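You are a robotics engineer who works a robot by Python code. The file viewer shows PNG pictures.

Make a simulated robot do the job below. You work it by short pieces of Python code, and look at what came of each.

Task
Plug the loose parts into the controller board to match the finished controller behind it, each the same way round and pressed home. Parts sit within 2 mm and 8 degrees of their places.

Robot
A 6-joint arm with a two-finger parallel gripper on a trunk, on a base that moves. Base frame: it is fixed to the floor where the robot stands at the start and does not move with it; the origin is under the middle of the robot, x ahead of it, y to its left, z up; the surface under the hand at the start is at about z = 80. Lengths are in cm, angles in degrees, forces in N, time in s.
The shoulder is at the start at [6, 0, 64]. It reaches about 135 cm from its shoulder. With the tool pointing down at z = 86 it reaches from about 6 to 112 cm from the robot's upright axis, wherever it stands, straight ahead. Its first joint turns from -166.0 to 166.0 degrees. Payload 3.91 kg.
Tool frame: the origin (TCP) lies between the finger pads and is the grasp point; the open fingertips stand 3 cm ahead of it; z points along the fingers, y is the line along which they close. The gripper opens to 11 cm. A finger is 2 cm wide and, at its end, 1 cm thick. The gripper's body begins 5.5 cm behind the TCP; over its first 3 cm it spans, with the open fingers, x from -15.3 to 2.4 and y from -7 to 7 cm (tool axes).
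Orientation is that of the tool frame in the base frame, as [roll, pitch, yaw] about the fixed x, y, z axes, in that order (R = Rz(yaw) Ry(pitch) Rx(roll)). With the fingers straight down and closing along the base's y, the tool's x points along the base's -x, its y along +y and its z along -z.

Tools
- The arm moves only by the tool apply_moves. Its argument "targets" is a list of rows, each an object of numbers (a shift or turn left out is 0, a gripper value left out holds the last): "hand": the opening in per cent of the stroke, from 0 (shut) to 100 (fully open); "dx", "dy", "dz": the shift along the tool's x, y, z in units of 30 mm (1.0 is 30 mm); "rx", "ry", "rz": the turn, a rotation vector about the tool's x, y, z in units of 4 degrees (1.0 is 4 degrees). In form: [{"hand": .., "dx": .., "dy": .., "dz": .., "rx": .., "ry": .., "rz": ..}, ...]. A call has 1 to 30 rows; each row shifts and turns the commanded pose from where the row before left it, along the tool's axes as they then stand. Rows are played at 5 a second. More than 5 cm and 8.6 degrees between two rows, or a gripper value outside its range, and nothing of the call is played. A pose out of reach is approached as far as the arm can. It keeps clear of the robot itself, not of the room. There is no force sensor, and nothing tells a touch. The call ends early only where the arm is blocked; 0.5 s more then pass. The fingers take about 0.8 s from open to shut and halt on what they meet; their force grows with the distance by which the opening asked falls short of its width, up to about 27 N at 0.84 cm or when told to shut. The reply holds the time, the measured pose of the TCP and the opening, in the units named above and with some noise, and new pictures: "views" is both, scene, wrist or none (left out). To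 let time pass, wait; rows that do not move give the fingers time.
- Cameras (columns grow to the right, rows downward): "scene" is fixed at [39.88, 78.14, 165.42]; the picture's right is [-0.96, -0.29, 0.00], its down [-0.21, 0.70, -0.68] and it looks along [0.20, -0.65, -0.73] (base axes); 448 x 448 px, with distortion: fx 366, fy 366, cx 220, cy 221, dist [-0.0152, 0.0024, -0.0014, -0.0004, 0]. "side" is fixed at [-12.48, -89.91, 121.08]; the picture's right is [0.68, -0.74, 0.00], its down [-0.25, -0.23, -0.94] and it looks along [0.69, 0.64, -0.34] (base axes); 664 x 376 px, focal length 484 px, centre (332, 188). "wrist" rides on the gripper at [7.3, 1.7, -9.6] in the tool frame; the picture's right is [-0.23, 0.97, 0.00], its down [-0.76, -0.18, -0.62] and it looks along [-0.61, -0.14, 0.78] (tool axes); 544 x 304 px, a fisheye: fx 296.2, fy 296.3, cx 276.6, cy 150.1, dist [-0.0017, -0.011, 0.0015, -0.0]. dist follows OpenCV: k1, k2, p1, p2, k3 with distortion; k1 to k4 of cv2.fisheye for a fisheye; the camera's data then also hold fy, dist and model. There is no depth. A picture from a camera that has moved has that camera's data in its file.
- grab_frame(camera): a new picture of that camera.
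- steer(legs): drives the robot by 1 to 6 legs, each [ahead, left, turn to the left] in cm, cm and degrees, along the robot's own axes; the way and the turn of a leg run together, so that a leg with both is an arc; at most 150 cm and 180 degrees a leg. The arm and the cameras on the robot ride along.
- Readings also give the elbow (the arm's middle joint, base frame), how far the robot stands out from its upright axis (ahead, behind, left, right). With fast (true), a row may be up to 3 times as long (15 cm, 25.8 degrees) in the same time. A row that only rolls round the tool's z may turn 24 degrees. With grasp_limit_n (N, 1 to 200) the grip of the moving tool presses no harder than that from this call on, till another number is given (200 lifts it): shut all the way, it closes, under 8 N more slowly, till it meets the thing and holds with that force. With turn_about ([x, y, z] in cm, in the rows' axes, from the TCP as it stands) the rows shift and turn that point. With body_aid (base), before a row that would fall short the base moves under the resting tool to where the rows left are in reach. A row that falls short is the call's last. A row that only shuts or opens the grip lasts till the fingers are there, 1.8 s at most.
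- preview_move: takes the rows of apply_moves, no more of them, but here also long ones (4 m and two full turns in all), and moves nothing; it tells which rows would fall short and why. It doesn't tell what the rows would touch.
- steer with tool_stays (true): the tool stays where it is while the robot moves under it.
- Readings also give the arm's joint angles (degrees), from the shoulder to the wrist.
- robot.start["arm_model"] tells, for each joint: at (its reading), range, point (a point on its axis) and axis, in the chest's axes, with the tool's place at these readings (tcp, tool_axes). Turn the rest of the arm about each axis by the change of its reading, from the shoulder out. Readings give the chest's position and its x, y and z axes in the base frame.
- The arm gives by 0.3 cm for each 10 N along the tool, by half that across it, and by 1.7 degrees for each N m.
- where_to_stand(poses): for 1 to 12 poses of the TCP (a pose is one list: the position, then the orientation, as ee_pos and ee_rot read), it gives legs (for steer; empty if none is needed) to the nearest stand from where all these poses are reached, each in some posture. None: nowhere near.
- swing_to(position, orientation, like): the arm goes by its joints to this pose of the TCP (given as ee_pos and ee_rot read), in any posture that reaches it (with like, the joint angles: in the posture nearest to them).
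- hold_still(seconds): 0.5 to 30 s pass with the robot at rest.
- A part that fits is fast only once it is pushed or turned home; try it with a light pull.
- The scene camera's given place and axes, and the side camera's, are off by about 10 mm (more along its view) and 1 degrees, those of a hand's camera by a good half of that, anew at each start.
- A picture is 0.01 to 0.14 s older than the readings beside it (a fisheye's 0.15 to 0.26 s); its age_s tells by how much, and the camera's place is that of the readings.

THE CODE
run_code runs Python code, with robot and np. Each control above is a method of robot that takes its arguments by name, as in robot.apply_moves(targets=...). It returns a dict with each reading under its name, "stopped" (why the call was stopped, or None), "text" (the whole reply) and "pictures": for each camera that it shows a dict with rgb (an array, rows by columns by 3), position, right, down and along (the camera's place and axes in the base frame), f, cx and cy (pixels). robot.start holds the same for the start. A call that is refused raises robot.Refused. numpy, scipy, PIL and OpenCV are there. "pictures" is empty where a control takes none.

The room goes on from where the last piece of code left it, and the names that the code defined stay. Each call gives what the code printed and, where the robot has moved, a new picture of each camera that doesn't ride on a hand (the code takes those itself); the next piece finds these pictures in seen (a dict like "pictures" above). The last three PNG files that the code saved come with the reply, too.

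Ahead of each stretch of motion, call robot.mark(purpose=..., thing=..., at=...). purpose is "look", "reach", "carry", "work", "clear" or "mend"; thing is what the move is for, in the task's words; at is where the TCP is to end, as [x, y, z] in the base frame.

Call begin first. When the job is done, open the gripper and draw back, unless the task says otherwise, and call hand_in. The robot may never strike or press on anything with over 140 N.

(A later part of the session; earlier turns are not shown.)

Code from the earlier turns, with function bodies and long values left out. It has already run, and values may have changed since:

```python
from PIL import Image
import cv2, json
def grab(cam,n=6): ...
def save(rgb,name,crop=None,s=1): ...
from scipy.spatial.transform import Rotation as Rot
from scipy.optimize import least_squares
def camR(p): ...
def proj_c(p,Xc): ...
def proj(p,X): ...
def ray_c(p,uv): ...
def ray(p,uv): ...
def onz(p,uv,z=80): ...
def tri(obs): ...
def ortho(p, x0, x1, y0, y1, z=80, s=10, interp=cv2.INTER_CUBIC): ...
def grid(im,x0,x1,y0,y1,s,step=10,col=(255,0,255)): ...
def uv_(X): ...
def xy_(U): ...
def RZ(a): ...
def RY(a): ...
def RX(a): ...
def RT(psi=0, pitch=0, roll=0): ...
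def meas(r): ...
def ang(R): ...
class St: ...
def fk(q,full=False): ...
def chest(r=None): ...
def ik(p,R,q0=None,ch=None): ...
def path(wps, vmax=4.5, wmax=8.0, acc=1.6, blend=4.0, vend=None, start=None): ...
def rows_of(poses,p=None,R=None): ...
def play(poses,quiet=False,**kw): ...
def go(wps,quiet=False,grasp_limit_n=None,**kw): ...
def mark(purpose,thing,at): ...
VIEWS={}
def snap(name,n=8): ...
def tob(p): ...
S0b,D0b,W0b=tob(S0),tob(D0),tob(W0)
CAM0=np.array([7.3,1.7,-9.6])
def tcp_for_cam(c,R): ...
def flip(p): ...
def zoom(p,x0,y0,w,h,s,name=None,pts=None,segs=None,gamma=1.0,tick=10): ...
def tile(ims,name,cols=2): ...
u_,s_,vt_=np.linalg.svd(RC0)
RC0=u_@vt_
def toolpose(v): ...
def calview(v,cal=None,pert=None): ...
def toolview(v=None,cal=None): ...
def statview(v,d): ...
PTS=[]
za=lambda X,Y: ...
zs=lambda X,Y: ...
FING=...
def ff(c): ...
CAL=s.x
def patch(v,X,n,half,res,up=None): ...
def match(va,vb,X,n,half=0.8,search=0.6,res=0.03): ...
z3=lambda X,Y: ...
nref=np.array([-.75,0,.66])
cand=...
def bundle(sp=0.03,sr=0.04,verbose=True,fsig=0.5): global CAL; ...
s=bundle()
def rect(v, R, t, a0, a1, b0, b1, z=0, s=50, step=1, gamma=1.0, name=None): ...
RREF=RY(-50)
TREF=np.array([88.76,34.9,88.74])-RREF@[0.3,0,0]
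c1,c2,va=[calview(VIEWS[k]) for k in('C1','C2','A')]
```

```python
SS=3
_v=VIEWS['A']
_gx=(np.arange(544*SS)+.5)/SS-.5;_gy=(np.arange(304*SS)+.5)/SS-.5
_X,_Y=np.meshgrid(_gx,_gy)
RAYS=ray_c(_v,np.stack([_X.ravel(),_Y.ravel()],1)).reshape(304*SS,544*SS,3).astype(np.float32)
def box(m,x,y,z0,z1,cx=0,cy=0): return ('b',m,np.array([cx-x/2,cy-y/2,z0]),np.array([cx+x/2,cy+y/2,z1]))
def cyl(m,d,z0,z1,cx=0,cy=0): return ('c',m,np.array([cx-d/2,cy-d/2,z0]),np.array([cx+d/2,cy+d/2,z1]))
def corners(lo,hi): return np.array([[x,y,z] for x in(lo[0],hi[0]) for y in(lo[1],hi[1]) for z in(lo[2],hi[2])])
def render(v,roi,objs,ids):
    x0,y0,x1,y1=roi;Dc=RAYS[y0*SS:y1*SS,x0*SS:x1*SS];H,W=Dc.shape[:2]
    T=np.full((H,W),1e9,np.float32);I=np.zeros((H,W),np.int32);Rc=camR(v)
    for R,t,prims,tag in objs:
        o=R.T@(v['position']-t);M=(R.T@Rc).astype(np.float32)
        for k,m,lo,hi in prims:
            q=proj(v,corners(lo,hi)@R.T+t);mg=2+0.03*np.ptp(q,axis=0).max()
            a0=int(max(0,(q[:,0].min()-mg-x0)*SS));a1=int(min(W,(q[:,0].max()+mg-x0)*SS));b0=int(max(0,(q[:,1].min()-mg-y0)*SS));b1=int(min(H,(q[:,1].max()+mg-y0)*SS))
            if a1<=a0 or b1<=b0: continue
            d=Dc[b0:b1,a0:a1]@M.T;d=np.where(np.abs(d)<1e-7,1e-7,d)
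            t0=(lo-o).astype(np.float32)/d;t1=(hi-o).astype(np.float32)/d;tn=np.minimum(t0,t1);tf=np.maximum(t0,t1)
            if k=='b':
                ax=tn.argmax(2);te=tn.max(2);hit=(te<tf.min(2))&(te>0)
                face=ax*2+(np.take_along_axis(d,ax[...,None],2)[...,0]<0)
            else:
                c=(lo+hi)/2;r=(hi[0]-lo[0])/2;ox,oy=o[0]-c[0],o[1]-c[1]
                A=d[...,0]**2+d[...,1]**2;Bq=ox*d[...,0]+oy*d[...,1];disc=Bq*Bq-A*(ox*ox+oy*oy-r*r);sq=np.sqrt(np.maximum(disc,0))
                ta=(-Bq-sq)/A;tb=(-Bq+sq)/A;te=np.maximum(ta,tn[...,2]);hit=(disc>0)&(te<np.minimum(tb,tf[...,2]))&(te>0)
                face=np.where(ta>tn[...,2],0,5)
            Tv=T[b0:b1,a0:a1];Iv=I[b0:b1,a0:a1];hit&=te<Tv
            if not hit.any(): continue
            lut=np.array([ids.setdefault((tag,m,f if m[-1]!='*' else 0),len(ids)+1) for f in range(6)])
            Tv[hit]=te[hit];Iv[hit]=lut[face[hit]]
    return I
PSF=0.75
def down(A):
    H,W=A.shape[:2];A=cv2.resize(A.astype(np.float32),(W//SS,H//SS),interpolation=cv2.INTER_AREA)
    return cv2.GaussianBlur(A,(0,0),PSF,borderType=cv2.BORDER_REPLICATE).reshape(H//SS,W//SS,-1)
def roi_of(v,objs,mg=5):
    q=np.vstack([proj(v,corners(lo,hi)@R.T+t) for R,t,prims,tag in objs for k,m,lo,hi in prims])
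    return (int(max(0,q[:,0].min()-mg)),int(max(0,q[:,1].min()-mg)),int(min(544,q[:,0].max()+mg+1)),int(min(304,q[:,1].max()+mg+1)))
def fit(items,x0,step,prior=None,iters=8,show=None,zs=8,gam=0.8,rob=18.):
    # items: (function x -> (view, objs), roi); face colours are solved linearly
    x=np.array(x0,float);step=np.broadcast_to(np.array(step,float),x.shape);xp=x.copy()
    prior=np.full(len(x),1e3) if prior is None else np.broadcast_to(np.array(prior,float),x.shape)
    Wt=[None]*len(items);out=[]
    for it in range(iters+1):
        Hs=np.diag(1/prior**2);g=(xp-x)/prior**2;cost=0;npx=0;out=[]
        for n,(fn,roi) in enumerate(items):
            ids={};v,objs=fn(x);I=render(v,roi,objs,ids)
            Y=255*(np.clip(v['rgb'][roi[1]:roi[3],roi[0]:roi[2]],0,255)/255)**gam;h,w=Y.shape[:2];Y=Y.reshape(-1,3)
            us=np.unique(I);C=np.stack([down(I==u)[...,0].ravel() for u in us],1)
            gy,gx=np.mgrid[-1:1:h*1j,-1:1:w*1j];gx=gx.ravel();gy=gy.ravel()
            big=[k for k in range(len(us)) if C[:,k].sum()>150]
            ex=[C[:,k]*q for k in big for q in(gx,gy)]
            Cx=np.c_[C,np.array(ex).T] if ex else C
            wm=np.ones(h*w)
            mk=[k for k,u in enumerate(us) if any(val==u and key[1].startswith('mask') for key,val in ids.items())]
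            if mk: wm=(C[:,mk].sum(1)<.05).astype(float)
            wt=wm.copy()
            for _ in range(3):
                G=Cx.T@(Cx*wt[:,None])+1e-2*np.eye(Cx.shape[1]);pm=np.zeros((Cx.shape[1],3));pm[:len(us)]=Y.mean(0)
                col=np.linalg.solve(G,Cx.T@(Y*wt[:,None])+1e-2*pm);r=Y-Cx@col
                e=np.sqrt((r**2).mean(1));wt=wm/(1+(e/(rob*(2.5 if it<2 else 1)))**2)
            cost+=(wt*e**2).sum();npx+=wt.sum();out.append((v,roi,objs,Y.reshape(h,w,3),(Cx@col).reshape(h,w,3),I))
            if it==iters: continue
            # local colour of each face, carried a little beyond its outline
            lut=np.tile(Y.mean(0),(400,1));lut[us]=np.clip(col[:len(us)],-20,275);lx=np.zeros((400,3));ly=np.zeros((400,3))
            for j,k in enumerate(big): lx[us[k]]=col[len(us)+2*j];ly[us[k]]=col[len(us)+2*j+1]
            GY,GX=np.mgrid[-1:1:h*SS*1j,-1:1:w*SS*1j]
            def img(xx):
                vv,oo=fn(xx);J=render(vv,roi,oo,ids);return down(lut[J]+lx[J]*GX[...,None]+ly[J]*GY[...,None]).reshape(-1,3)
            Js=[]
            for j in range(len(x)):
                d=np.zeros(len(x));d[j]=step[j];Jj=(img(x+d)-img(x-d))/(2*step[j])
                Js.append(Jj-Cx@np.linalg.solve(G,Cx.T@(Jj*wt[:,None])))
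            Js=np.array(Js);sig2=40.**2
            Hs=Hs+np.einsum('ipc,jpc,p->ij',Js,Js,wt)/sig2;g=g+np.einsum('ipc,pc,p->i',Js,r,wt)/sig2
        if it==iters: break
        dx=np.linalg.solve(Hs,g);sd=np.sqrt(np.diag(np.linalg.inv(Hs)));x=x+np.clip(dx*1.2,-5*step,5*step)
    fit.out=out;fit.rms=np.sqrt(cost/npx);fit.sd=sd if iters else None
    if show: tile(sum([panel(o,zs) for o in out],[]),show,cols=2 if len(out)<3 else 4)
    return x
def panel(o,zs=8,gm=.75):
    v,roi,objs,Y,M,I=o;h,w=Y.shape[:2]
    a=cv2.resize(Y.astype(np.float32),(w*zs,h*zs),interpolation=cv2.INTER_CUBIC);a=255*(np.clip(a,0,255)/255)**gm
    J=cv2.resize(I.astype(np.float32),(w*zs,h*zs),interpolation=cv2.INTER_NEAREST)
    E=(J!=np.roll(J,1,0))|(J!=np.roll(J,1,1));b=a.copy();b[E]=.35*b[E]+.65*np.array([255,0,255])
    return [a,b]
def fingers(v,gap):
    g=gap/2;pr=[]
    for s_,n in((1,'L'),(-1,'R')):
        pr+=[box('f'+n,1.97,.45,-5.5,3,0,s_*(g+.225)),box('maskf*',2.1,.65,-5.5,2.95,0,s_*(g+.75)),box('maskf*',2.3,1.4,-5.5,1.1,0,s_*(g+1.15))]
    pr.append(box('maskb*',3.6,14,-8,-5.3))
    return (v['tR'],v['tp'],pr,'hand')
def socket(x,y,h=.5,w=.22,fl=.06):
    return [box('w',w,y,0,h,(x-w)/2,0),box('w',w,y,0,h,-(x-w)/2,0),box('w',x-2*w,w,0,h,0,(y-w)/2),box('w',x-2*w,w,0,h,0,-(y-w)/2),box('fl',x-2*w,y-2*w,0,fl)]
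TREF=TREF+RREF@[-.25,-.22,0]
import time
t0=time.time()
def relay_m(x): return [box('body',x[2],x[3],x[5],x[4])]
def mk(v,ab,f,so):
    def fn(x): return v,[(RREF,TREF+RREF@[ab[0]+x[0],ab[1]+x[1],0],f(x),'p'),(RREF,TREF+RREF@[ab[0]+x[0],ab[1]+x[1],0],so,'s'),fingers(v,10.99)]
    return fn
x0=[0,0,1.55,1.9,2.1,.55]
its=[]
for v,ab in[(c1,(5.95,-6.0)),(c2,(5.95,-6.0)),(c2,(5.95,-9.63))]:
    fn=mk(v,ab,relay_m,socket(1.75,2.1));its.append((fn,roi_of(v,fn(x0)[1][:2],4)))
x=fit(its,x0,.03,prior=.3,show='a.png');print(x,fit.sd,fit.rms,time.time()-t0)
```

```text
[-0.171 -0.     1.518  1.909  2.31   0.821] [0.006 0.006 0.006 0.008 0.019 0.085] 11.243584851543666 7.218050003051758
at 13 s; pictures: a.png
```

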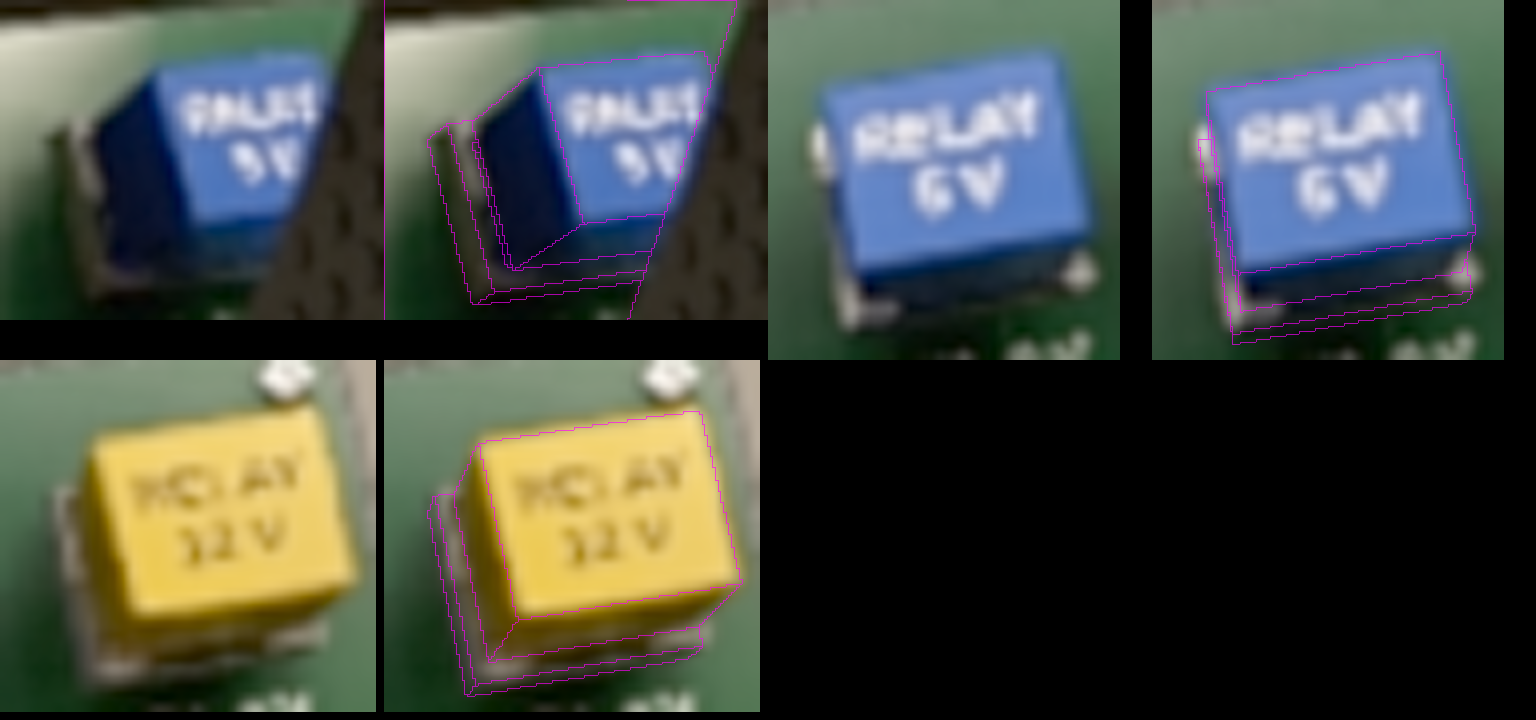

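```python
def reffit(lst,f,so,x0,name,prior=.3,zs=7):
    its=[]
    for v,ab in lst:
        fn=mk(v,ab,f,so);its.append((fn,roi_of(v,fn(np.array(x0))[1][:2],3)))
    x=fit(its,x0,.03,prior=prior,iters=8);print(name,x,fit.sd,round(fit.rms,1))
    return x,sum([panel(o,zs) for o in fit.out],[])
COL=[9.1,5.38,1.66,-2.06]
xt,p1=reffit([(c1,(5.8,COL[0])),(c1,(5.8,COL[2])),(c1,(5.8,COL[3])),(c2,(5.8,COL[0])),(c2,(5.8,COL[3]))],lambda x:[box('body',x[2],x[3],x[5],x[4]),box('strip',x[6],x[3]-.15,x[4],x[4]+.01,x[7],0)],socket(1.5,1.95),[0,0,1.3,1.65,2.2,.8,.35,-.4],'term')
xd,p2=reffit([(c1,(2.15,COL[0])),(c1,(2.15,COL[1])),(c1,(2.15,COL[3])),(c2,(2.15,COL[0])),(c2,(2.15,COL[3]))],lambda x:[box('pcb',x[2],x[3],x[4]-.16,x[4]),box('sink',x[5],x[5],x[4],x[6],0,x[7]),cyl('pot',.4,x[4],x[4]+.15,0,x[8]),box('plug',1.35,1.75,.1,x[4]-.16)],socket(1.85,2.3),[0,0,1.6,2.05,1.1,1.1,1.9,.3,-.6],'driver')
xf,p3=reffit([(c1,(-1.55,COL[0])),(c1,(-1.55,COL[2])),(c1,(-1.55,COL[3])),(c2,(-1.55,COL[1])),(c2,(-1.55,COL[3]))],lambda x:[box('body',x[2],x[3],x[5],x[4])],socket(.75,2.05),[0,0,.55,1.9,2.1,.8],'fuse')
tile(p1+p2+p3,'a.png',cols=6)
xc,p4=reffit([(c1,(-5.35,7.7)),(c2,(-5.35,7.7))],lambda x:[box('pcb',x[2],x[3],x[4]-.16,x[4]),box('chip',1.1,1.1,x[4],x[4]+.1,0,x[5]),box('usb',.9,.85,x[4],x[4]+.3,0,x[6]),box('btn',.6,.5,x[4],x[4]+.25,0,x[7])],socket(2.35,5.3),[0,0,2.1,5.1,1.1,0,2.15,-1.4],'cpu')
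xo,p5=reffit([(c1,(-4.95,-7.9)),(c2,(-4.95,-7.9))],lambda x:[box('pcb',x[2],x[3],x[4]-.16,x[4]),box('scr',x[5],x[6],x[4],x[7],x[8],0)],socket(2.3,4.3),[0,0,2.4,4.4,1.1,1.6,3.6,1.4,.1],'disp')
xk,p6=reffit([(c1,(-5.3,1.9)),(c2,(-5.3,1.9))],lambda x:[cyl('body',x[2],x[4],x[3])],[box('base',1.3,1.3,0,.45)],[0,0,1.65,2.2,.7],'knob')
xb,p7=reffit([(c1,(1.6,-9.6)),(c2,(1.6,-9.6))],lambda x:[cyl('body',x[2],x[4],x[3]),cyl('dot',.3,x[3],x[3]+.01)],socket(1.45,1.65),[0,0,1.7,1.6,.8],'buzz')
tile(p4+p5,'b.png',cols=2);tile(p6+p7,'c.png',cols=4)
```

```text
term [ 0.025 -0.011  1.276  1.627  1.944  0.606  0.288 -0.394] [0.003 0.003 0.007 0.006 0.009 0.016 0.01  0.005] 11.5
driver [-0.037 -0.016  1.841  2.065  0.949  1.176  1.635  0.317 -0.687] [0.004 0.005 0.012 0.017 0.018 0.007 0.019 0.008 0.011] 10.9
fuse [-0.083  0.011  0.535  1.946  1.898  0.666] [0.004 0.004 0.008 0.011 0.016 0.029] 10.9
cpu [-0.059 -0.028  2.15   4.909  1.086  0.049  2.145 -1.404] [0.006 0.009 0.016 0.026 0.019 0.013 0.012 0.011] 7.6
disp [-0.163 -0.081  2.453  4.507  0.856  1.553  3.579  1.382  0.25 ] [0.006 0.009 0.014 0.015 0.018 0.012 0.016 0.023 0.008] 10.2
knob [-0.163  0.007  1.69   2.243  0.449] [0.01  0.007 0.012 0.031 0.038] 8.2
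buzz [-0.053 -0.092  1.728  1.499  0.492] [0.008 0.015 0.027 0.038 0.149] 7.8
at 13 s; pictures: a.png, b.png, c.png
```

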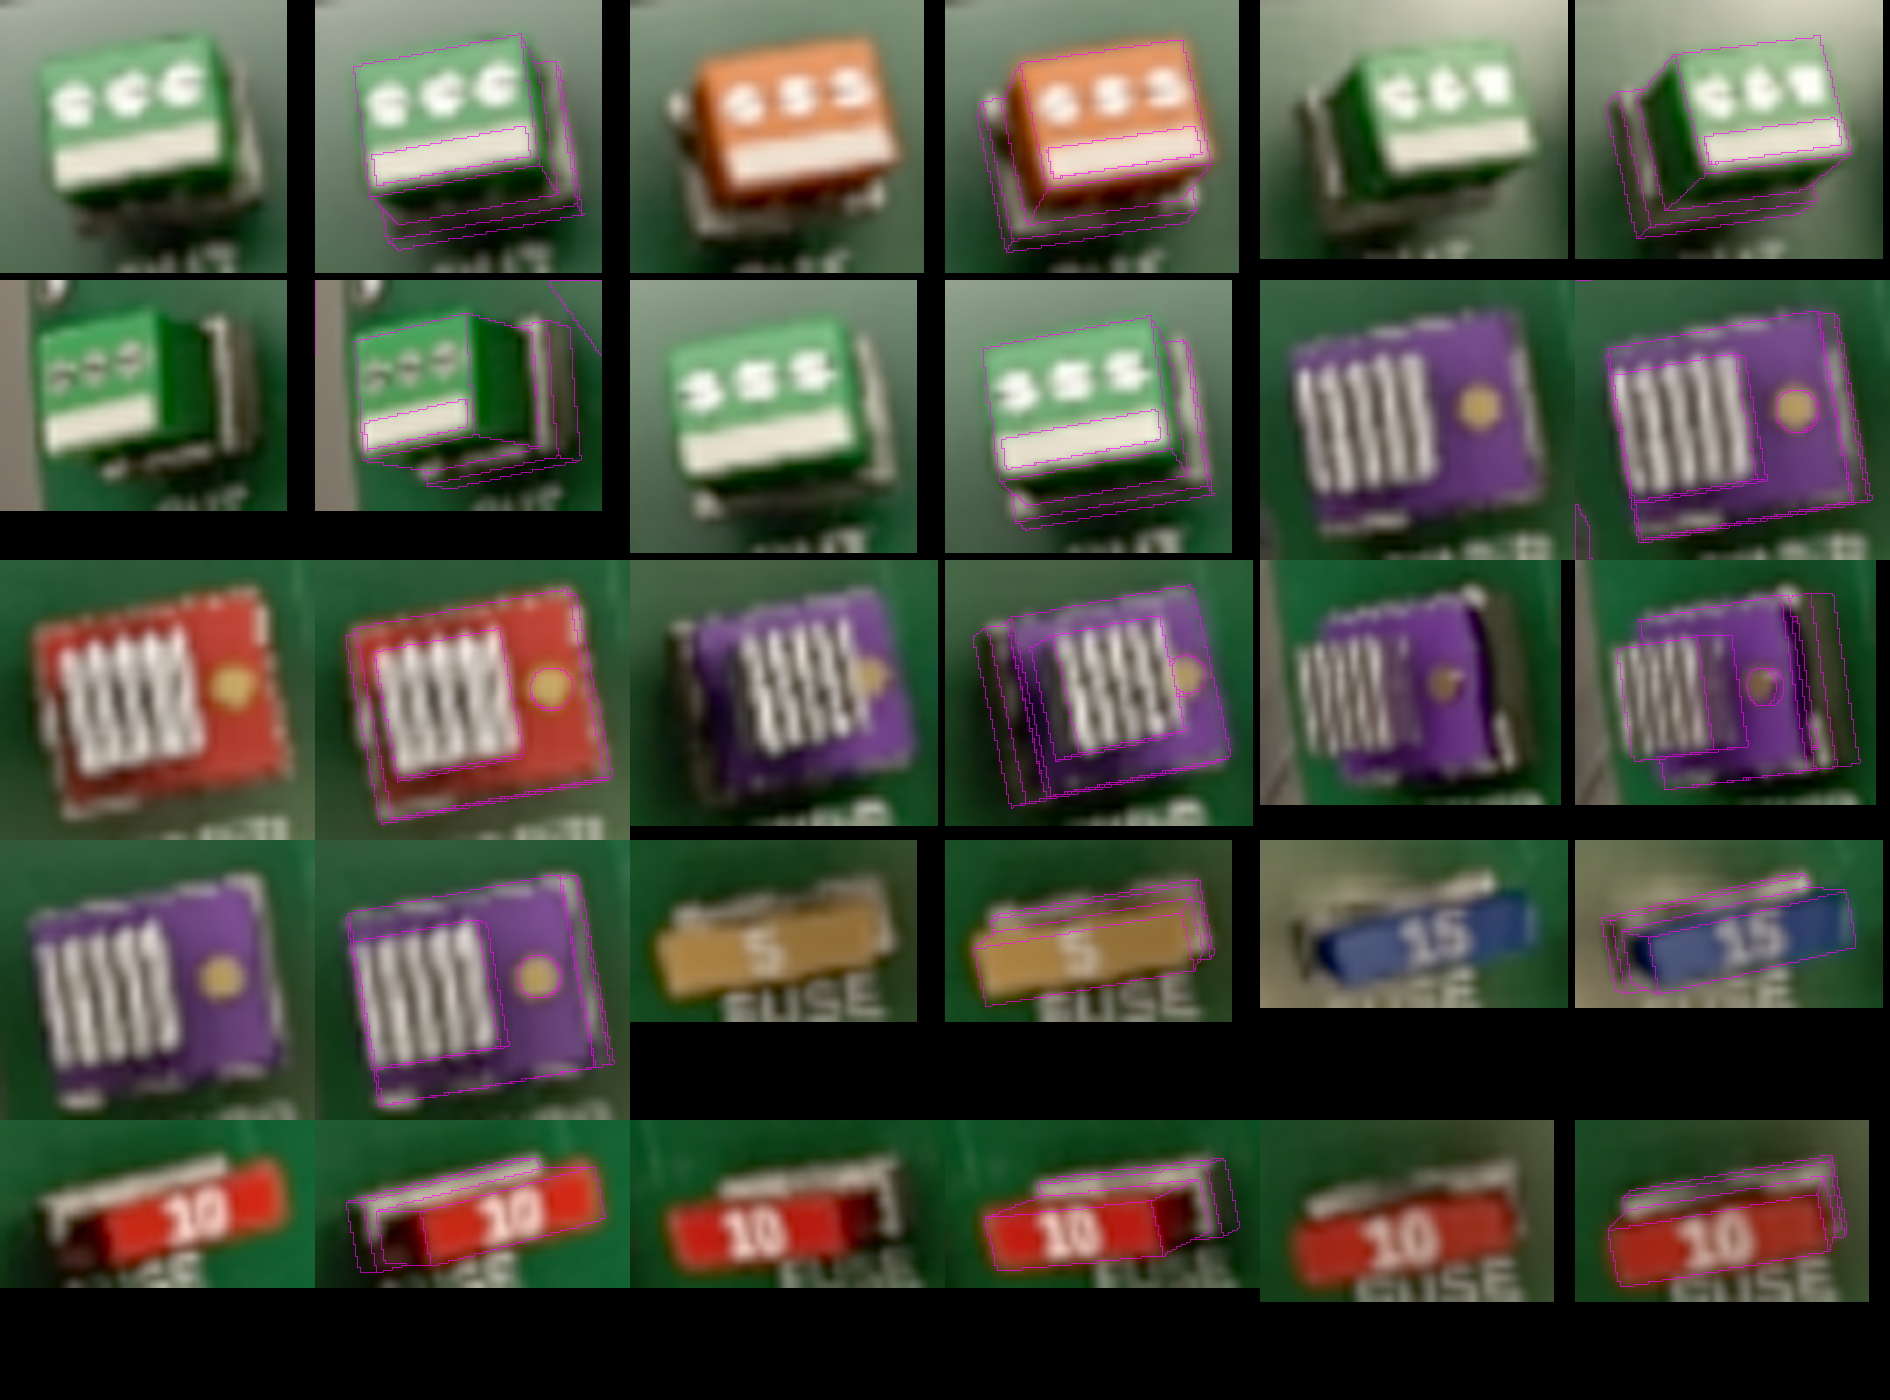

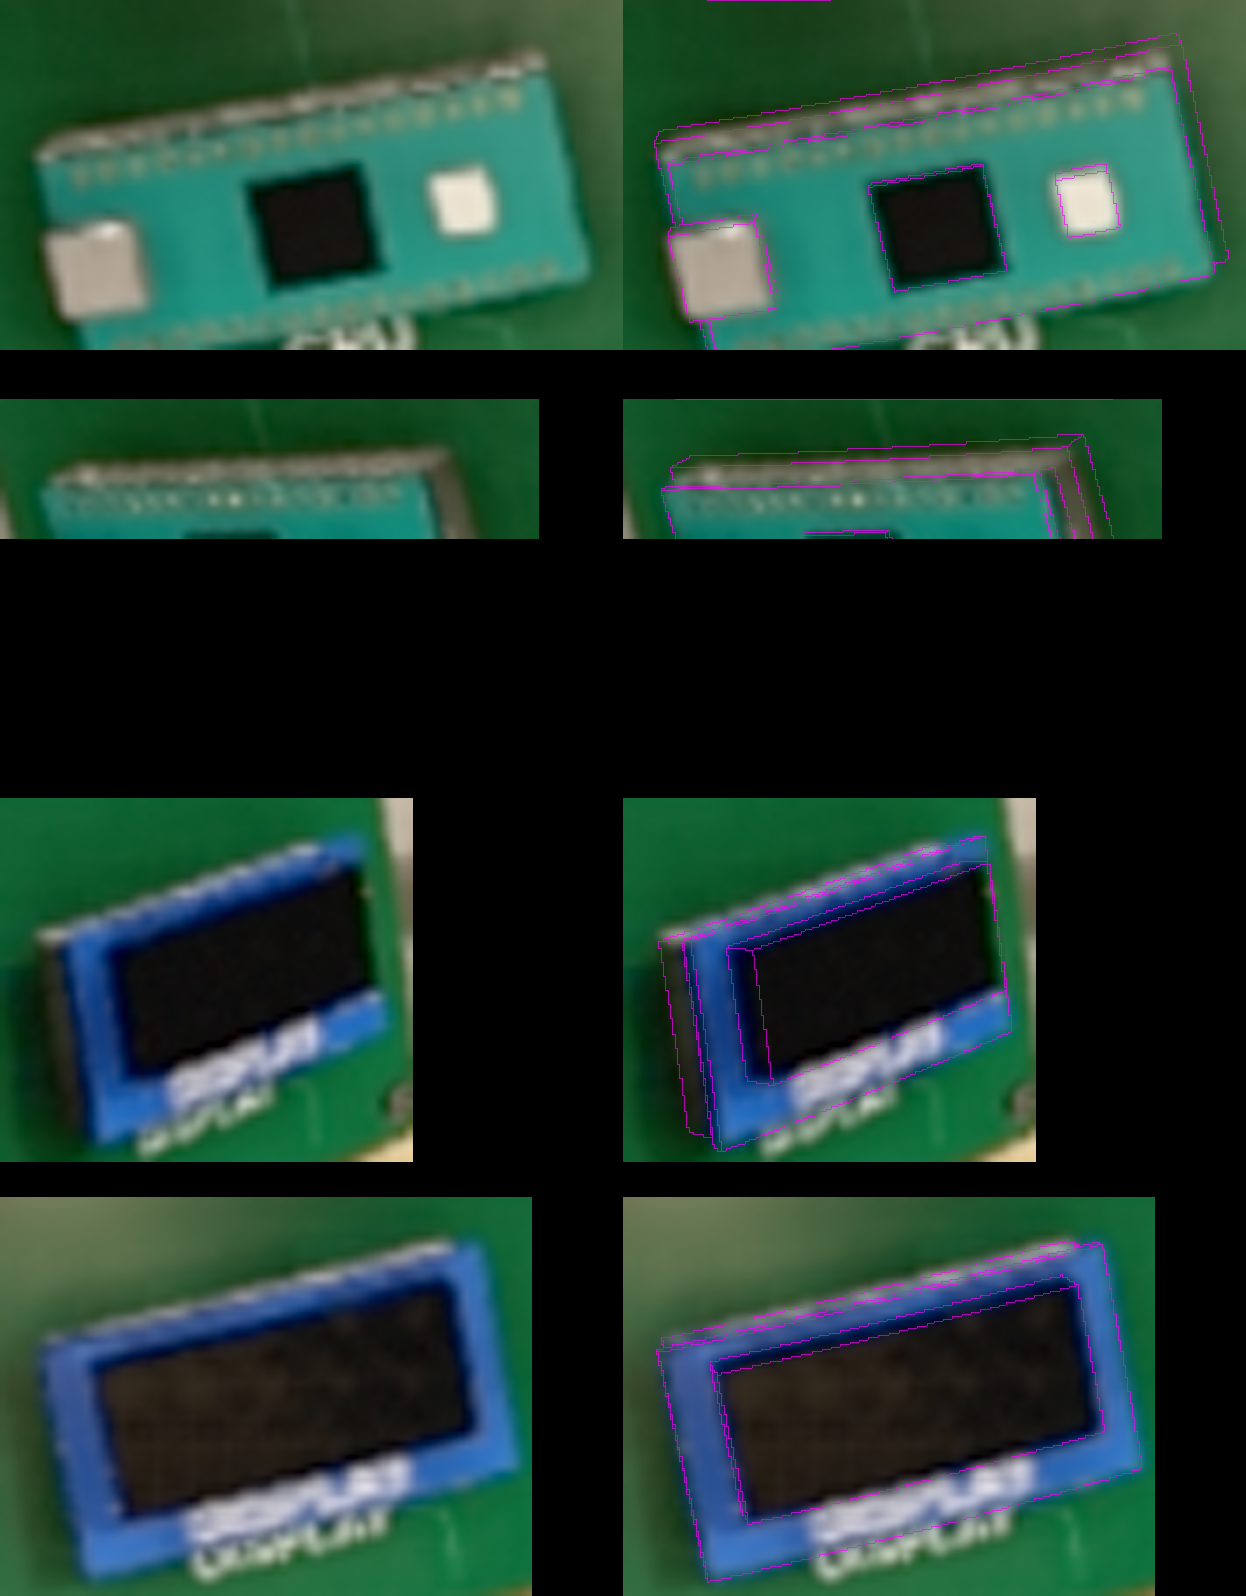

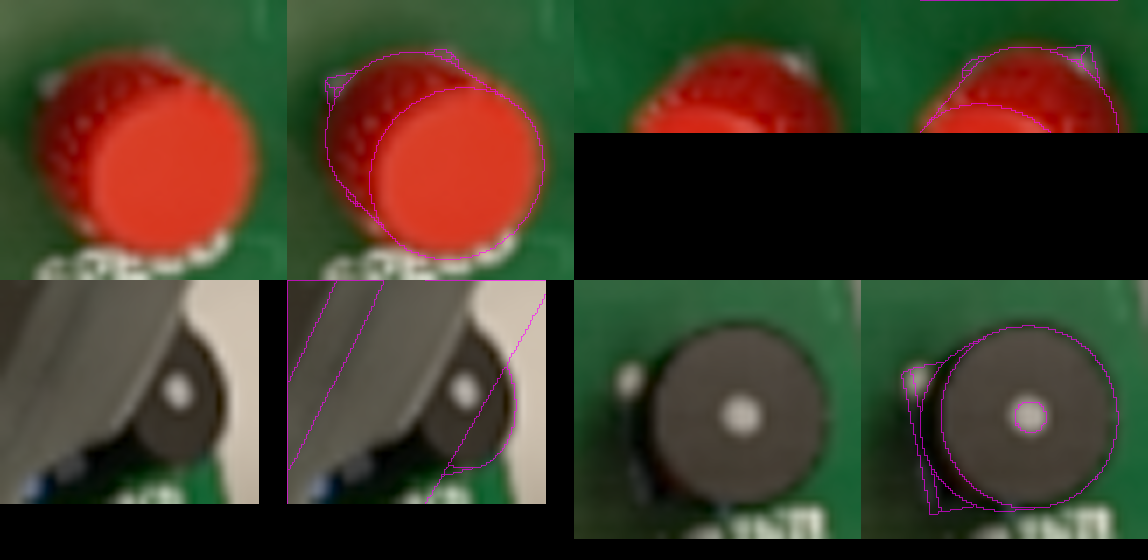

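```python
SOCK={}
for i,b in enumerate(COL):
    SOCK['out%d'%(i+1)]=[5.82,b,'term'];SOCK['drv%d'%(i+1)]=[2.12,b,'drv'];SOCK['fuse%d'%(i+1)]=[-1.62,b,'fuse']
SOCK.update(rel1=[5.78,-6.0,'rel'],rel2=[5.78,-9.66,'rel'],rel3=[1.55,-6.0,'rel'],buz=[1.55,-9.66,'buz'],cpu=[-5.42,7.68,'cpu'],disp=[-5.1,-7.98,'disp'],speed=[-5.45,1.9,'knob'],grip=[-5.45,-2.05,'knob'])
SD=dict(term=[1.45,1.95],drv=[1.8,2.3],fuse=[.75,2.05],rel=[1.7,2.15],buz=[1.35,1.65],cpu=[2.25,5.2],disp=[2.25,4.3],knob=[1.3,1.3])
SH=.5;SW=.22
def sock_prims(kind,dims=None,h=None,w=None):
    d=dims if dims is not None else SD[kind]
    if kind=='knob': return [box('base',d[0],d[1],0,KN[0]),cyl('shaft',KN[2],KN[0],KN[1])]
    return socket(d[0],d[1],h or SH,w or SW)
KN=[.4,1.2,.6]
BP=np.array([60.95,37.95,80.85,-0.3])
def bframe(bp=None):
    bp=BP if bp is None else bp;return RZ(bp[3]),np.array(bp[:3])
def sockobj(n,bp=None,d=(0,0),**k):
    R,t=bframe(bp);s=SOCK[n];return (R,t+R@[s[0]+d[0],s[1]+d[1],0],sock_prims(s[2],**k),'s'+n)
vis=[n for n in SOCK if n not in('out1','drv1','fuse1')]
its=[((lambda x,n=n:(va,[sockobj(n,x[:4],h=x[4],w=x[5])])),roi_of(va,[sockobj(n)],3)) for n in vis if n.startswith(('out','drv','fuse','rel'))]
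x=fit(its,np.r_[BP,SH,SW],[.03,.03,.03,.2,.03,.02],prior=[1,1,1,2,.1,.05],iters=8);print(x,fit.sd,fit.rms)
BP=x[:4];SH,SW=x[4:]
P_=[]
for n in vis:
    k=SOCK[n][2]
    x=fit([((lambda x:(va,[sockobj(n,d=x[:2],dims=x[2:4])])),roi_of(va,[sockobj(n)],3))],np.r_[0,0,SD[k]],.03,prior=.3,iters=8)
    print(n,np.array(SOCK[n][:2])+x[:2],x,round(fit.rms,1));P_+=panel(fit.out[0],5)
tile(P_,'a.png',cols=6)
```

```text
[60.977 37.865 80.848 -0.287  0.576  0.192] [0.006 0.002 0.012 0.022 0.009 0.003] 13.56891052800487
out2 [5.846 5.382] [0.026 0.002 1.515 1.962] 12.3
drv2 [2.12 5.38] [ 0.    -0.     1.901  2.265] 12.0
fuse2 [-1.608  5.39 ] [0.012 0.01  0.698 2.035] 12.9
out3 [5.85  1.652] [ 0.03  -0.008  1.492  1.976] 12.2
drv3 [2.123 1.653] [ 0.003 -0.007  1.89   2.271] 12.7
fuse3 [-1.616  1.668] [0.004 0.008 0.705 2.042] 13.0
out4 [ 5.835 -2.09 ] [ 0.015 -0.03   1.506  1.958] 12.4
drv4 [ 2.094 -2.069] [-0.026 -0.009  1.89   2.271] 11.7
fuse4 [-1.62  -2.059] [0.    0.001 0.69  2.032] 14.1
rel1 [ 5.808 -6.006] [ 0.028 -0.006  1.784  2.167] 13.7
rel2 [ 5.797 -9.611] [0.017 0.049 1.77  2.137] 16.2
rel3 [ 1.592 -6.005] [ 0.042 -0.005  1.789  2.152] 12.6
buz [ 1.576 -9.608] [0.026 0.052 1.384 1.676] 12.9
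cpu [-5.382  7.845] [0.038 0.165 2.273 5.165] 10.3
disp [-5.092 -7.983] [ 0.008 -0.003  2.274  4.28 ] 9.8
speed [-5.485  1.856] [-0.035 -0.044  1.207  1.348] 9.4
grip [-5.483 -2.16 ] [-0.033 -0.11   1.2    1.414] 10.8
at 13 s; pictures: a.png
```

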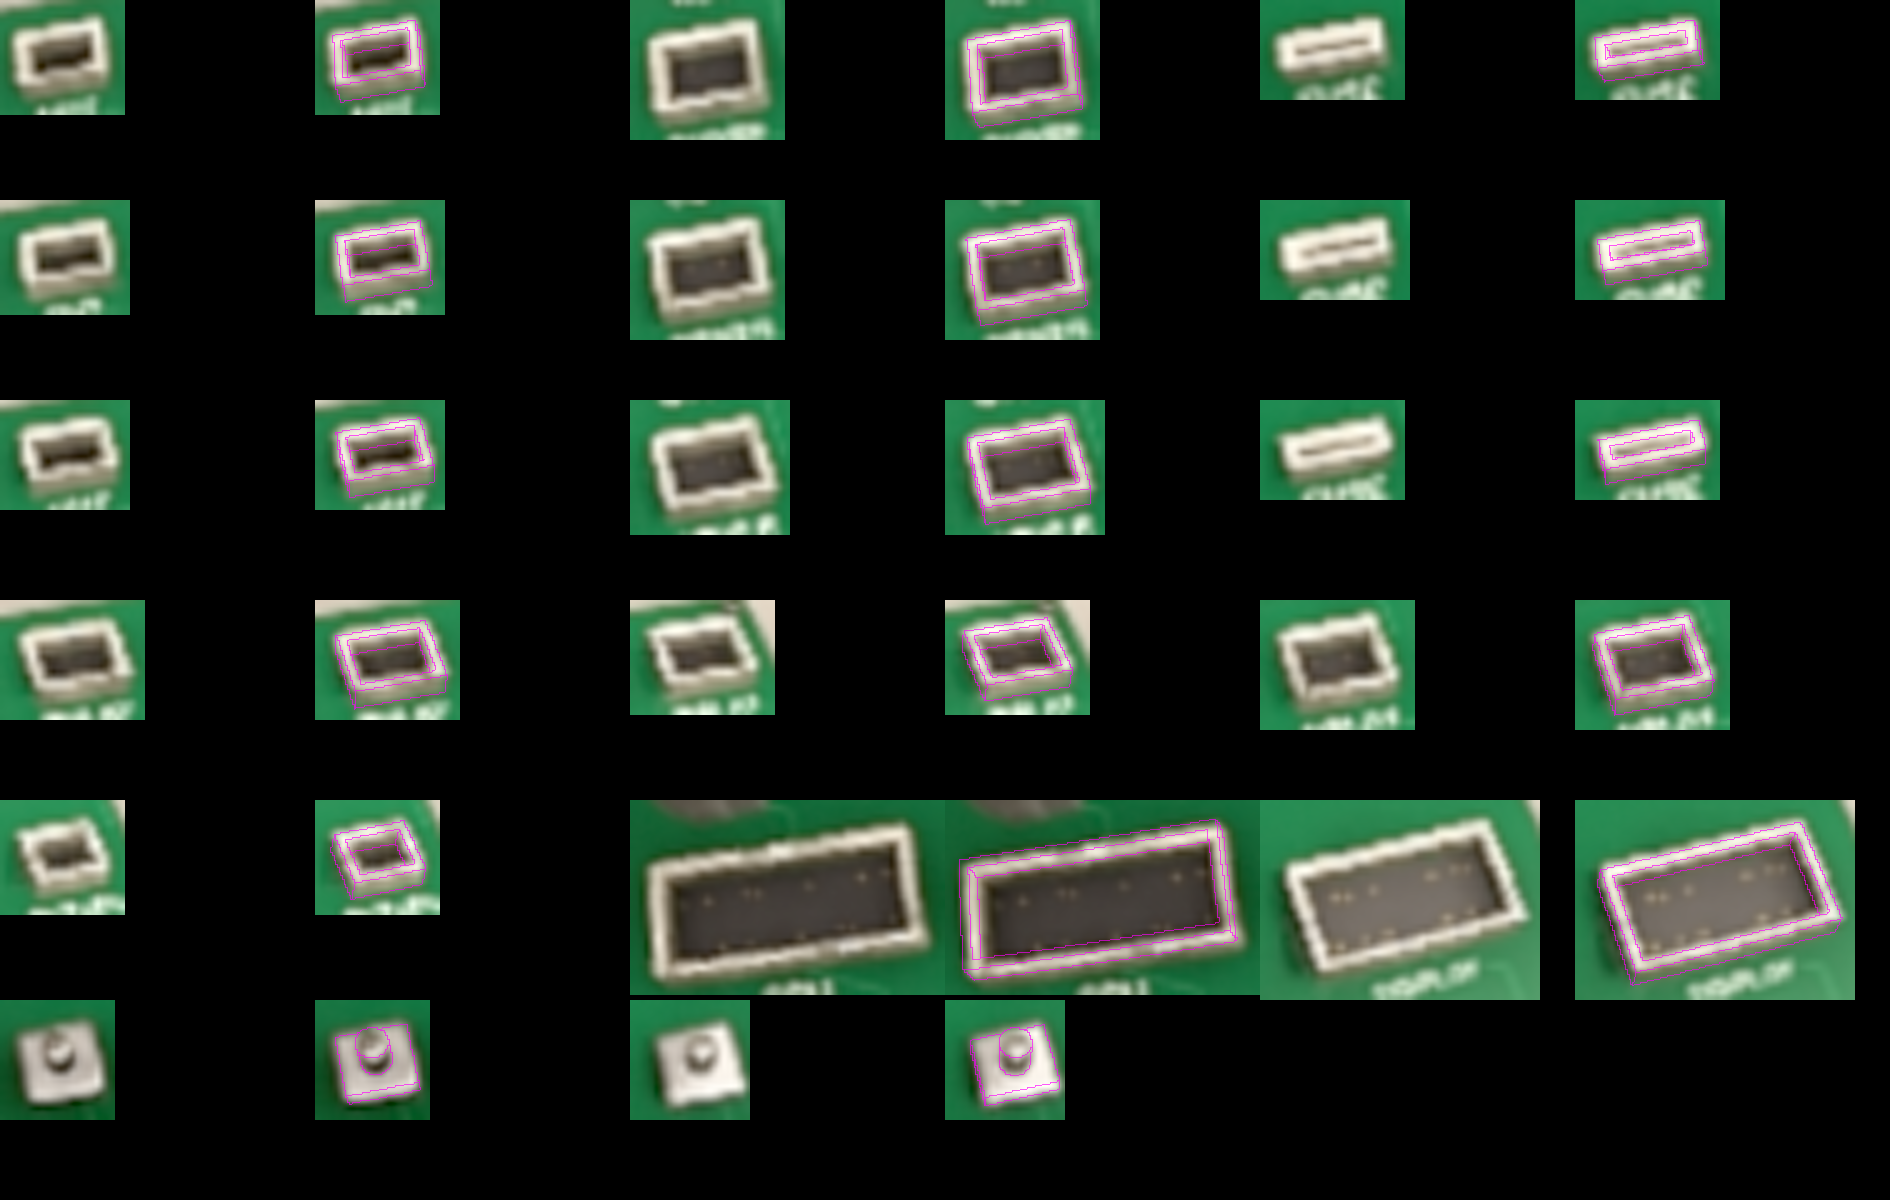

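```python
for n in SOCK:
    k=SOCK[n][2]
    if k=='term': SOCK[n][0]=5.84
    if k=='fuse': SOCK[n][0]=-1.615
SOCK['rel1'][:2]=[5.80,-6.005];SOCK['rel2'][:2]=[5.80,-9.62];SOCK['rel3'][:2]=[1.585,-6.005];SOCK['buz'][:2]=[1.585,-9.62];SOCK['cpu'][:2]=[-5.42,7.69];SOCK['speed'][:2]=[-5.48,1.87];SOCK['grip'][:2]=[-5.48,-2.1]
SD.update(term=[1.5,1.96],drv=[1.89,2.27],fuse=[.7,2.04],rel=[1.78,2.15],buz=[1.38,1.68],cpu=[2.27,5.15],disp=[2.27,4.28],knob=[1.25,1.3])
S1=tob(grab('scene',6));D1=tob(grab('side',6))
Rbd,Tbd=bframe()
KP={ 'b1':[60.188,-1.812,82.066],'b2':[56.636,-1.964,82.133],'b3':[56.374,2.77,82.171],'t1':[62.624,6.506,88.699],'t2':[63.139,-5.065,88.675],'p3':[52.863,.249,80.8],'claw':[71.052,16.952,80.543],'h1':[86.432,15.855,81.8],'h2':[87.562,12.428,81.8]}
for n in['speed','grip']: KP[n]=Tbd+Rbd@[*SOCK[n][:2],.6]
for n in['out1','rel2','cpu','disp']: KP[n]=Tbd+Rbd@[*SOCK[n][:2],.5]
KP['refknob']=TREF+RREF@[-5.46,1.9,2.24];KP['refrel']=TREF+RREF@[5.8,-9.62,2.3]
zoom(S0b,110,150,190,180,8,'a.png',pts=proj(S0b,list(KP.values())))
zoom(D0b,180,90,200,140,8,'b.png',pts=proj(D0b,list(KP.values())));
for k in KP: print(k,proj(S0b,KP[k])[0],proj(D0b,KP[k])[0])
```

```text
b1 [246.932 185.335] [298.583 195.676]
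b2 [256.578 188.321] [285.427 198.83 ]
b3 [251.215 196.932] [274.1   192.925]
t1 [229.572 182.443] [288.344 157.747]
t2 [244.363 162.065] [316.928 169.33 ]
p3 [263.72  198.882] [266.053 204.985]
claw [190.947 211.857] [296.458 172.872]
h1 [153.716 191.341] [344.282 160.058]
h2 [156.941 184.336] [354.763 162.208]
speed [194.696 282.187] [209.299 159.684]
grip [202.276 271.63 ] [214.623 162.927]
out1 [144.911 284.763] [235.025 148.793]
rel2 [183.059 238.529] [262.633 162.923]
cpu [182.755 298.684] [202.125 155.469]
disp [211.744 256.547] [224.289 168.115]
refknob [119.186 227.459] [296.398 134.861]
refrel [119.433 174.61 ] [336.703 110.427]
at 13 s; pictures: a.png, b.png
```

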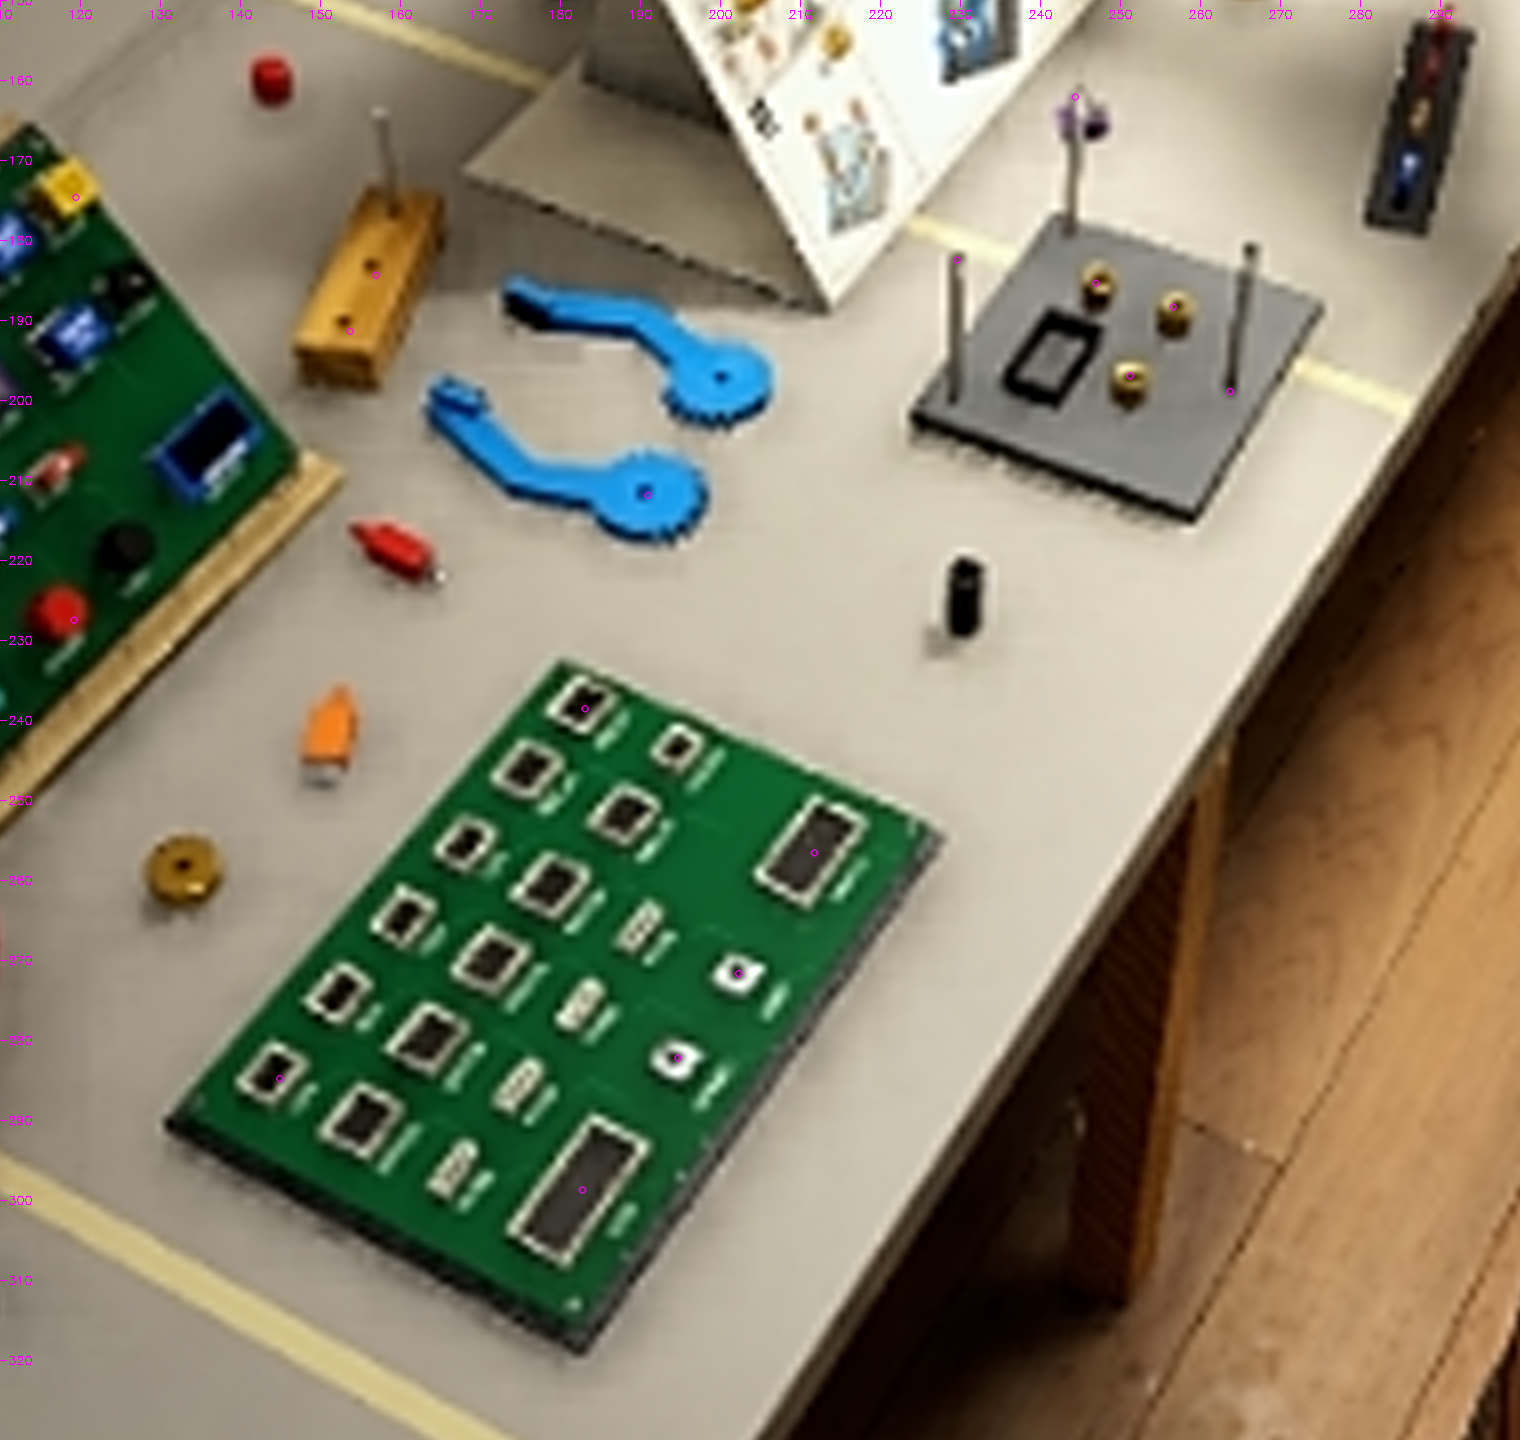

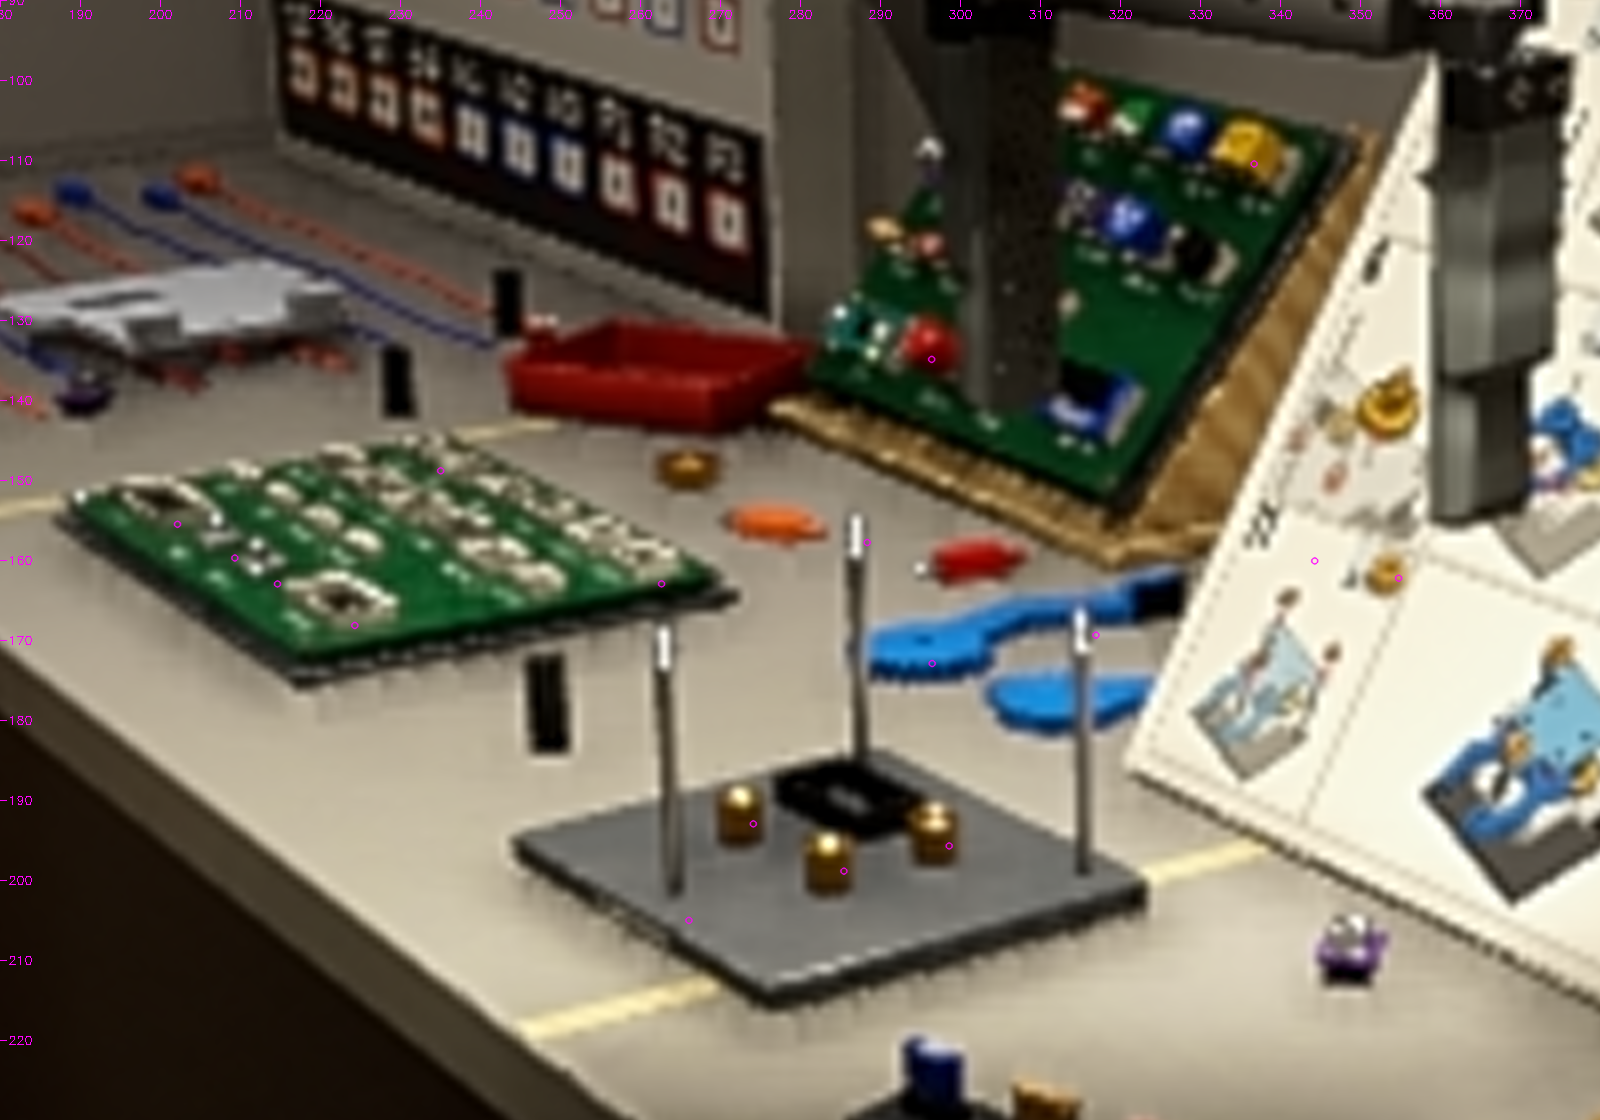

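```python
so=dict(b1=(1098,278),b2=(1175,303),b3=(1130,374),t1=(956,255),p3=(1233,388),claw=(645,492),h1=(344,321),h2=(372,265),speed=(673,1058),grip=(735,971),out1=(273,1072),rel2=(580,701),cpu=(578,1187),disp=(811,850),refknob=(63,614),refrel=(72,186))
do=dict(b1=(934,813),b2=(829,838),b3=(741,792),t1=(856,515),t2=(1080,607),p3=(675,892),claw=(922,638),disp=(342,597),cpu=(163,496),refknob=(922,337),refrel=(1243,135))
pz=lambda X,Y,x0,y0,s:(x0+(X+.5)/s-.5,y0+(Y+.5)/s-.5)
wf=lambda X,Y,x0=0:(543-pz(X,Y,x0,0,5)[0],303-pz(X,Y,x0,0,5)[1])
sh=[(wf(567,417),(574,584),(913,402)),(wf(708,402),(481,526),(895,427)),(wf(605,541),(648,548),(869,390)),(wf(740,530),(552,491),(850,414)),(wf(300,572),(905,665),None),(wf(1040,880),(637,327),(678,404)),(wf(205,665,272),(261,247),(681,530)),(wf(597,326),(449,529),(942,410))]
vs=calview(VIEWS['start'])
def f(x):
    a,b=statview(S0b,x[:6]),statview(D0b,x[6:]);r=[]
    for k,(X,Y) in so.items(): r.append(proj(a,KP[k])[0]-(110+X/8,150+Y/8))
    for k,(X,Y) in do.items(): r.append(proj(b,KP[k])[0]-(180+X/8,90+Y/8))
    for w_,d_,s_ in sh:
        ob=[(vs,w_),(b,pz(*d_,320,170,4))]+([(a,pz(*s_,130,40,5))] if s_ else [])
        A=np.zeros((3,3));bb=np.zeros(3)
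        for v,u in ob:
            d=ray(v,u)[0];M=np.eye(3)-np.outer(d,d);A+=M;bb+=M@v['position']
        X=np.linalg.solve(A,bb);r+=[proj(v,X)[0]-u for v,u in ob]
    return np.r_[np.concatenate(r)/.4,x/1.0]
s=least_squares(f,np.zeros(12),loss='soft_l1');print(s.x,np.sqrt(np.mean(s.fun**2))*.4)
DS,DD=s.x[:6],s.x[6:];SC,SDv=statview(S0b,DS),statview(D0b,DD)
for w_,d_,s_ in sh: print(tri([(vs,w_),(SDv,pz(*d_,320,170,4))]))
SC1,SD1=statview(S1,DS),statview(D1,DD)
tile([zoom(SC,160,50,50,70,10),zoom(SC,215,45,50,70,10),zoom(SD1,350,60,50,70,10),zoom(SD1,490,70,50,70,10)],'a.png',cols=4)
tile([zoom(SDv,410,170,130,90,8),zoom(SC,160,110,110,90,8)],'b.png')
tile([zoom(SC,0,205,70,130,7),zoom(SD1,200,40,110,130,7)],'c.png')
```

```text
[ 0.578  0.136 -0.969  0.21   0.307 -0.449  0.233 -0.325 -0.457 -0.188  0.006 -0.061] 0.2084546835830079
(array([ 55.186, -54.495,  80.635]), [array([ 0., -0.]), array([-0., -0.])])
(array([ 55.285, -50.029,  80.573]), [array([ 0.1, -0.2]), array([-0.2,  0.1])])
(array([ 59.185, -54.531,  80.601]), [array([-0. ,  0.1]), array([ 0.1, -0.1])])
(array([ 59.173, -50.039,  80.67 ]), [array([ 0.1, -0.1]), array([-0.1,  0. ])])
(array([ 58.163, -65.018,  82.416]), [array([-0. ,  0.1]), array([ 0.1, -0.1])])
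(array([ 72.254, -43.48 ,  80.903]), [array([ 0.1, -0.3]), array([-0.2,  0.2])])
(array([ 64.441, -27.386,  80.804]), [array([-0. ,  0.1]), array([ 0. , -0.1])])
(array([ 51.932, -51.517,  82.55 ]), [array([-0.1,  0.4]), array([ 0.3, -0.2])])
at 13 s; pictures: a.png, c.png
```

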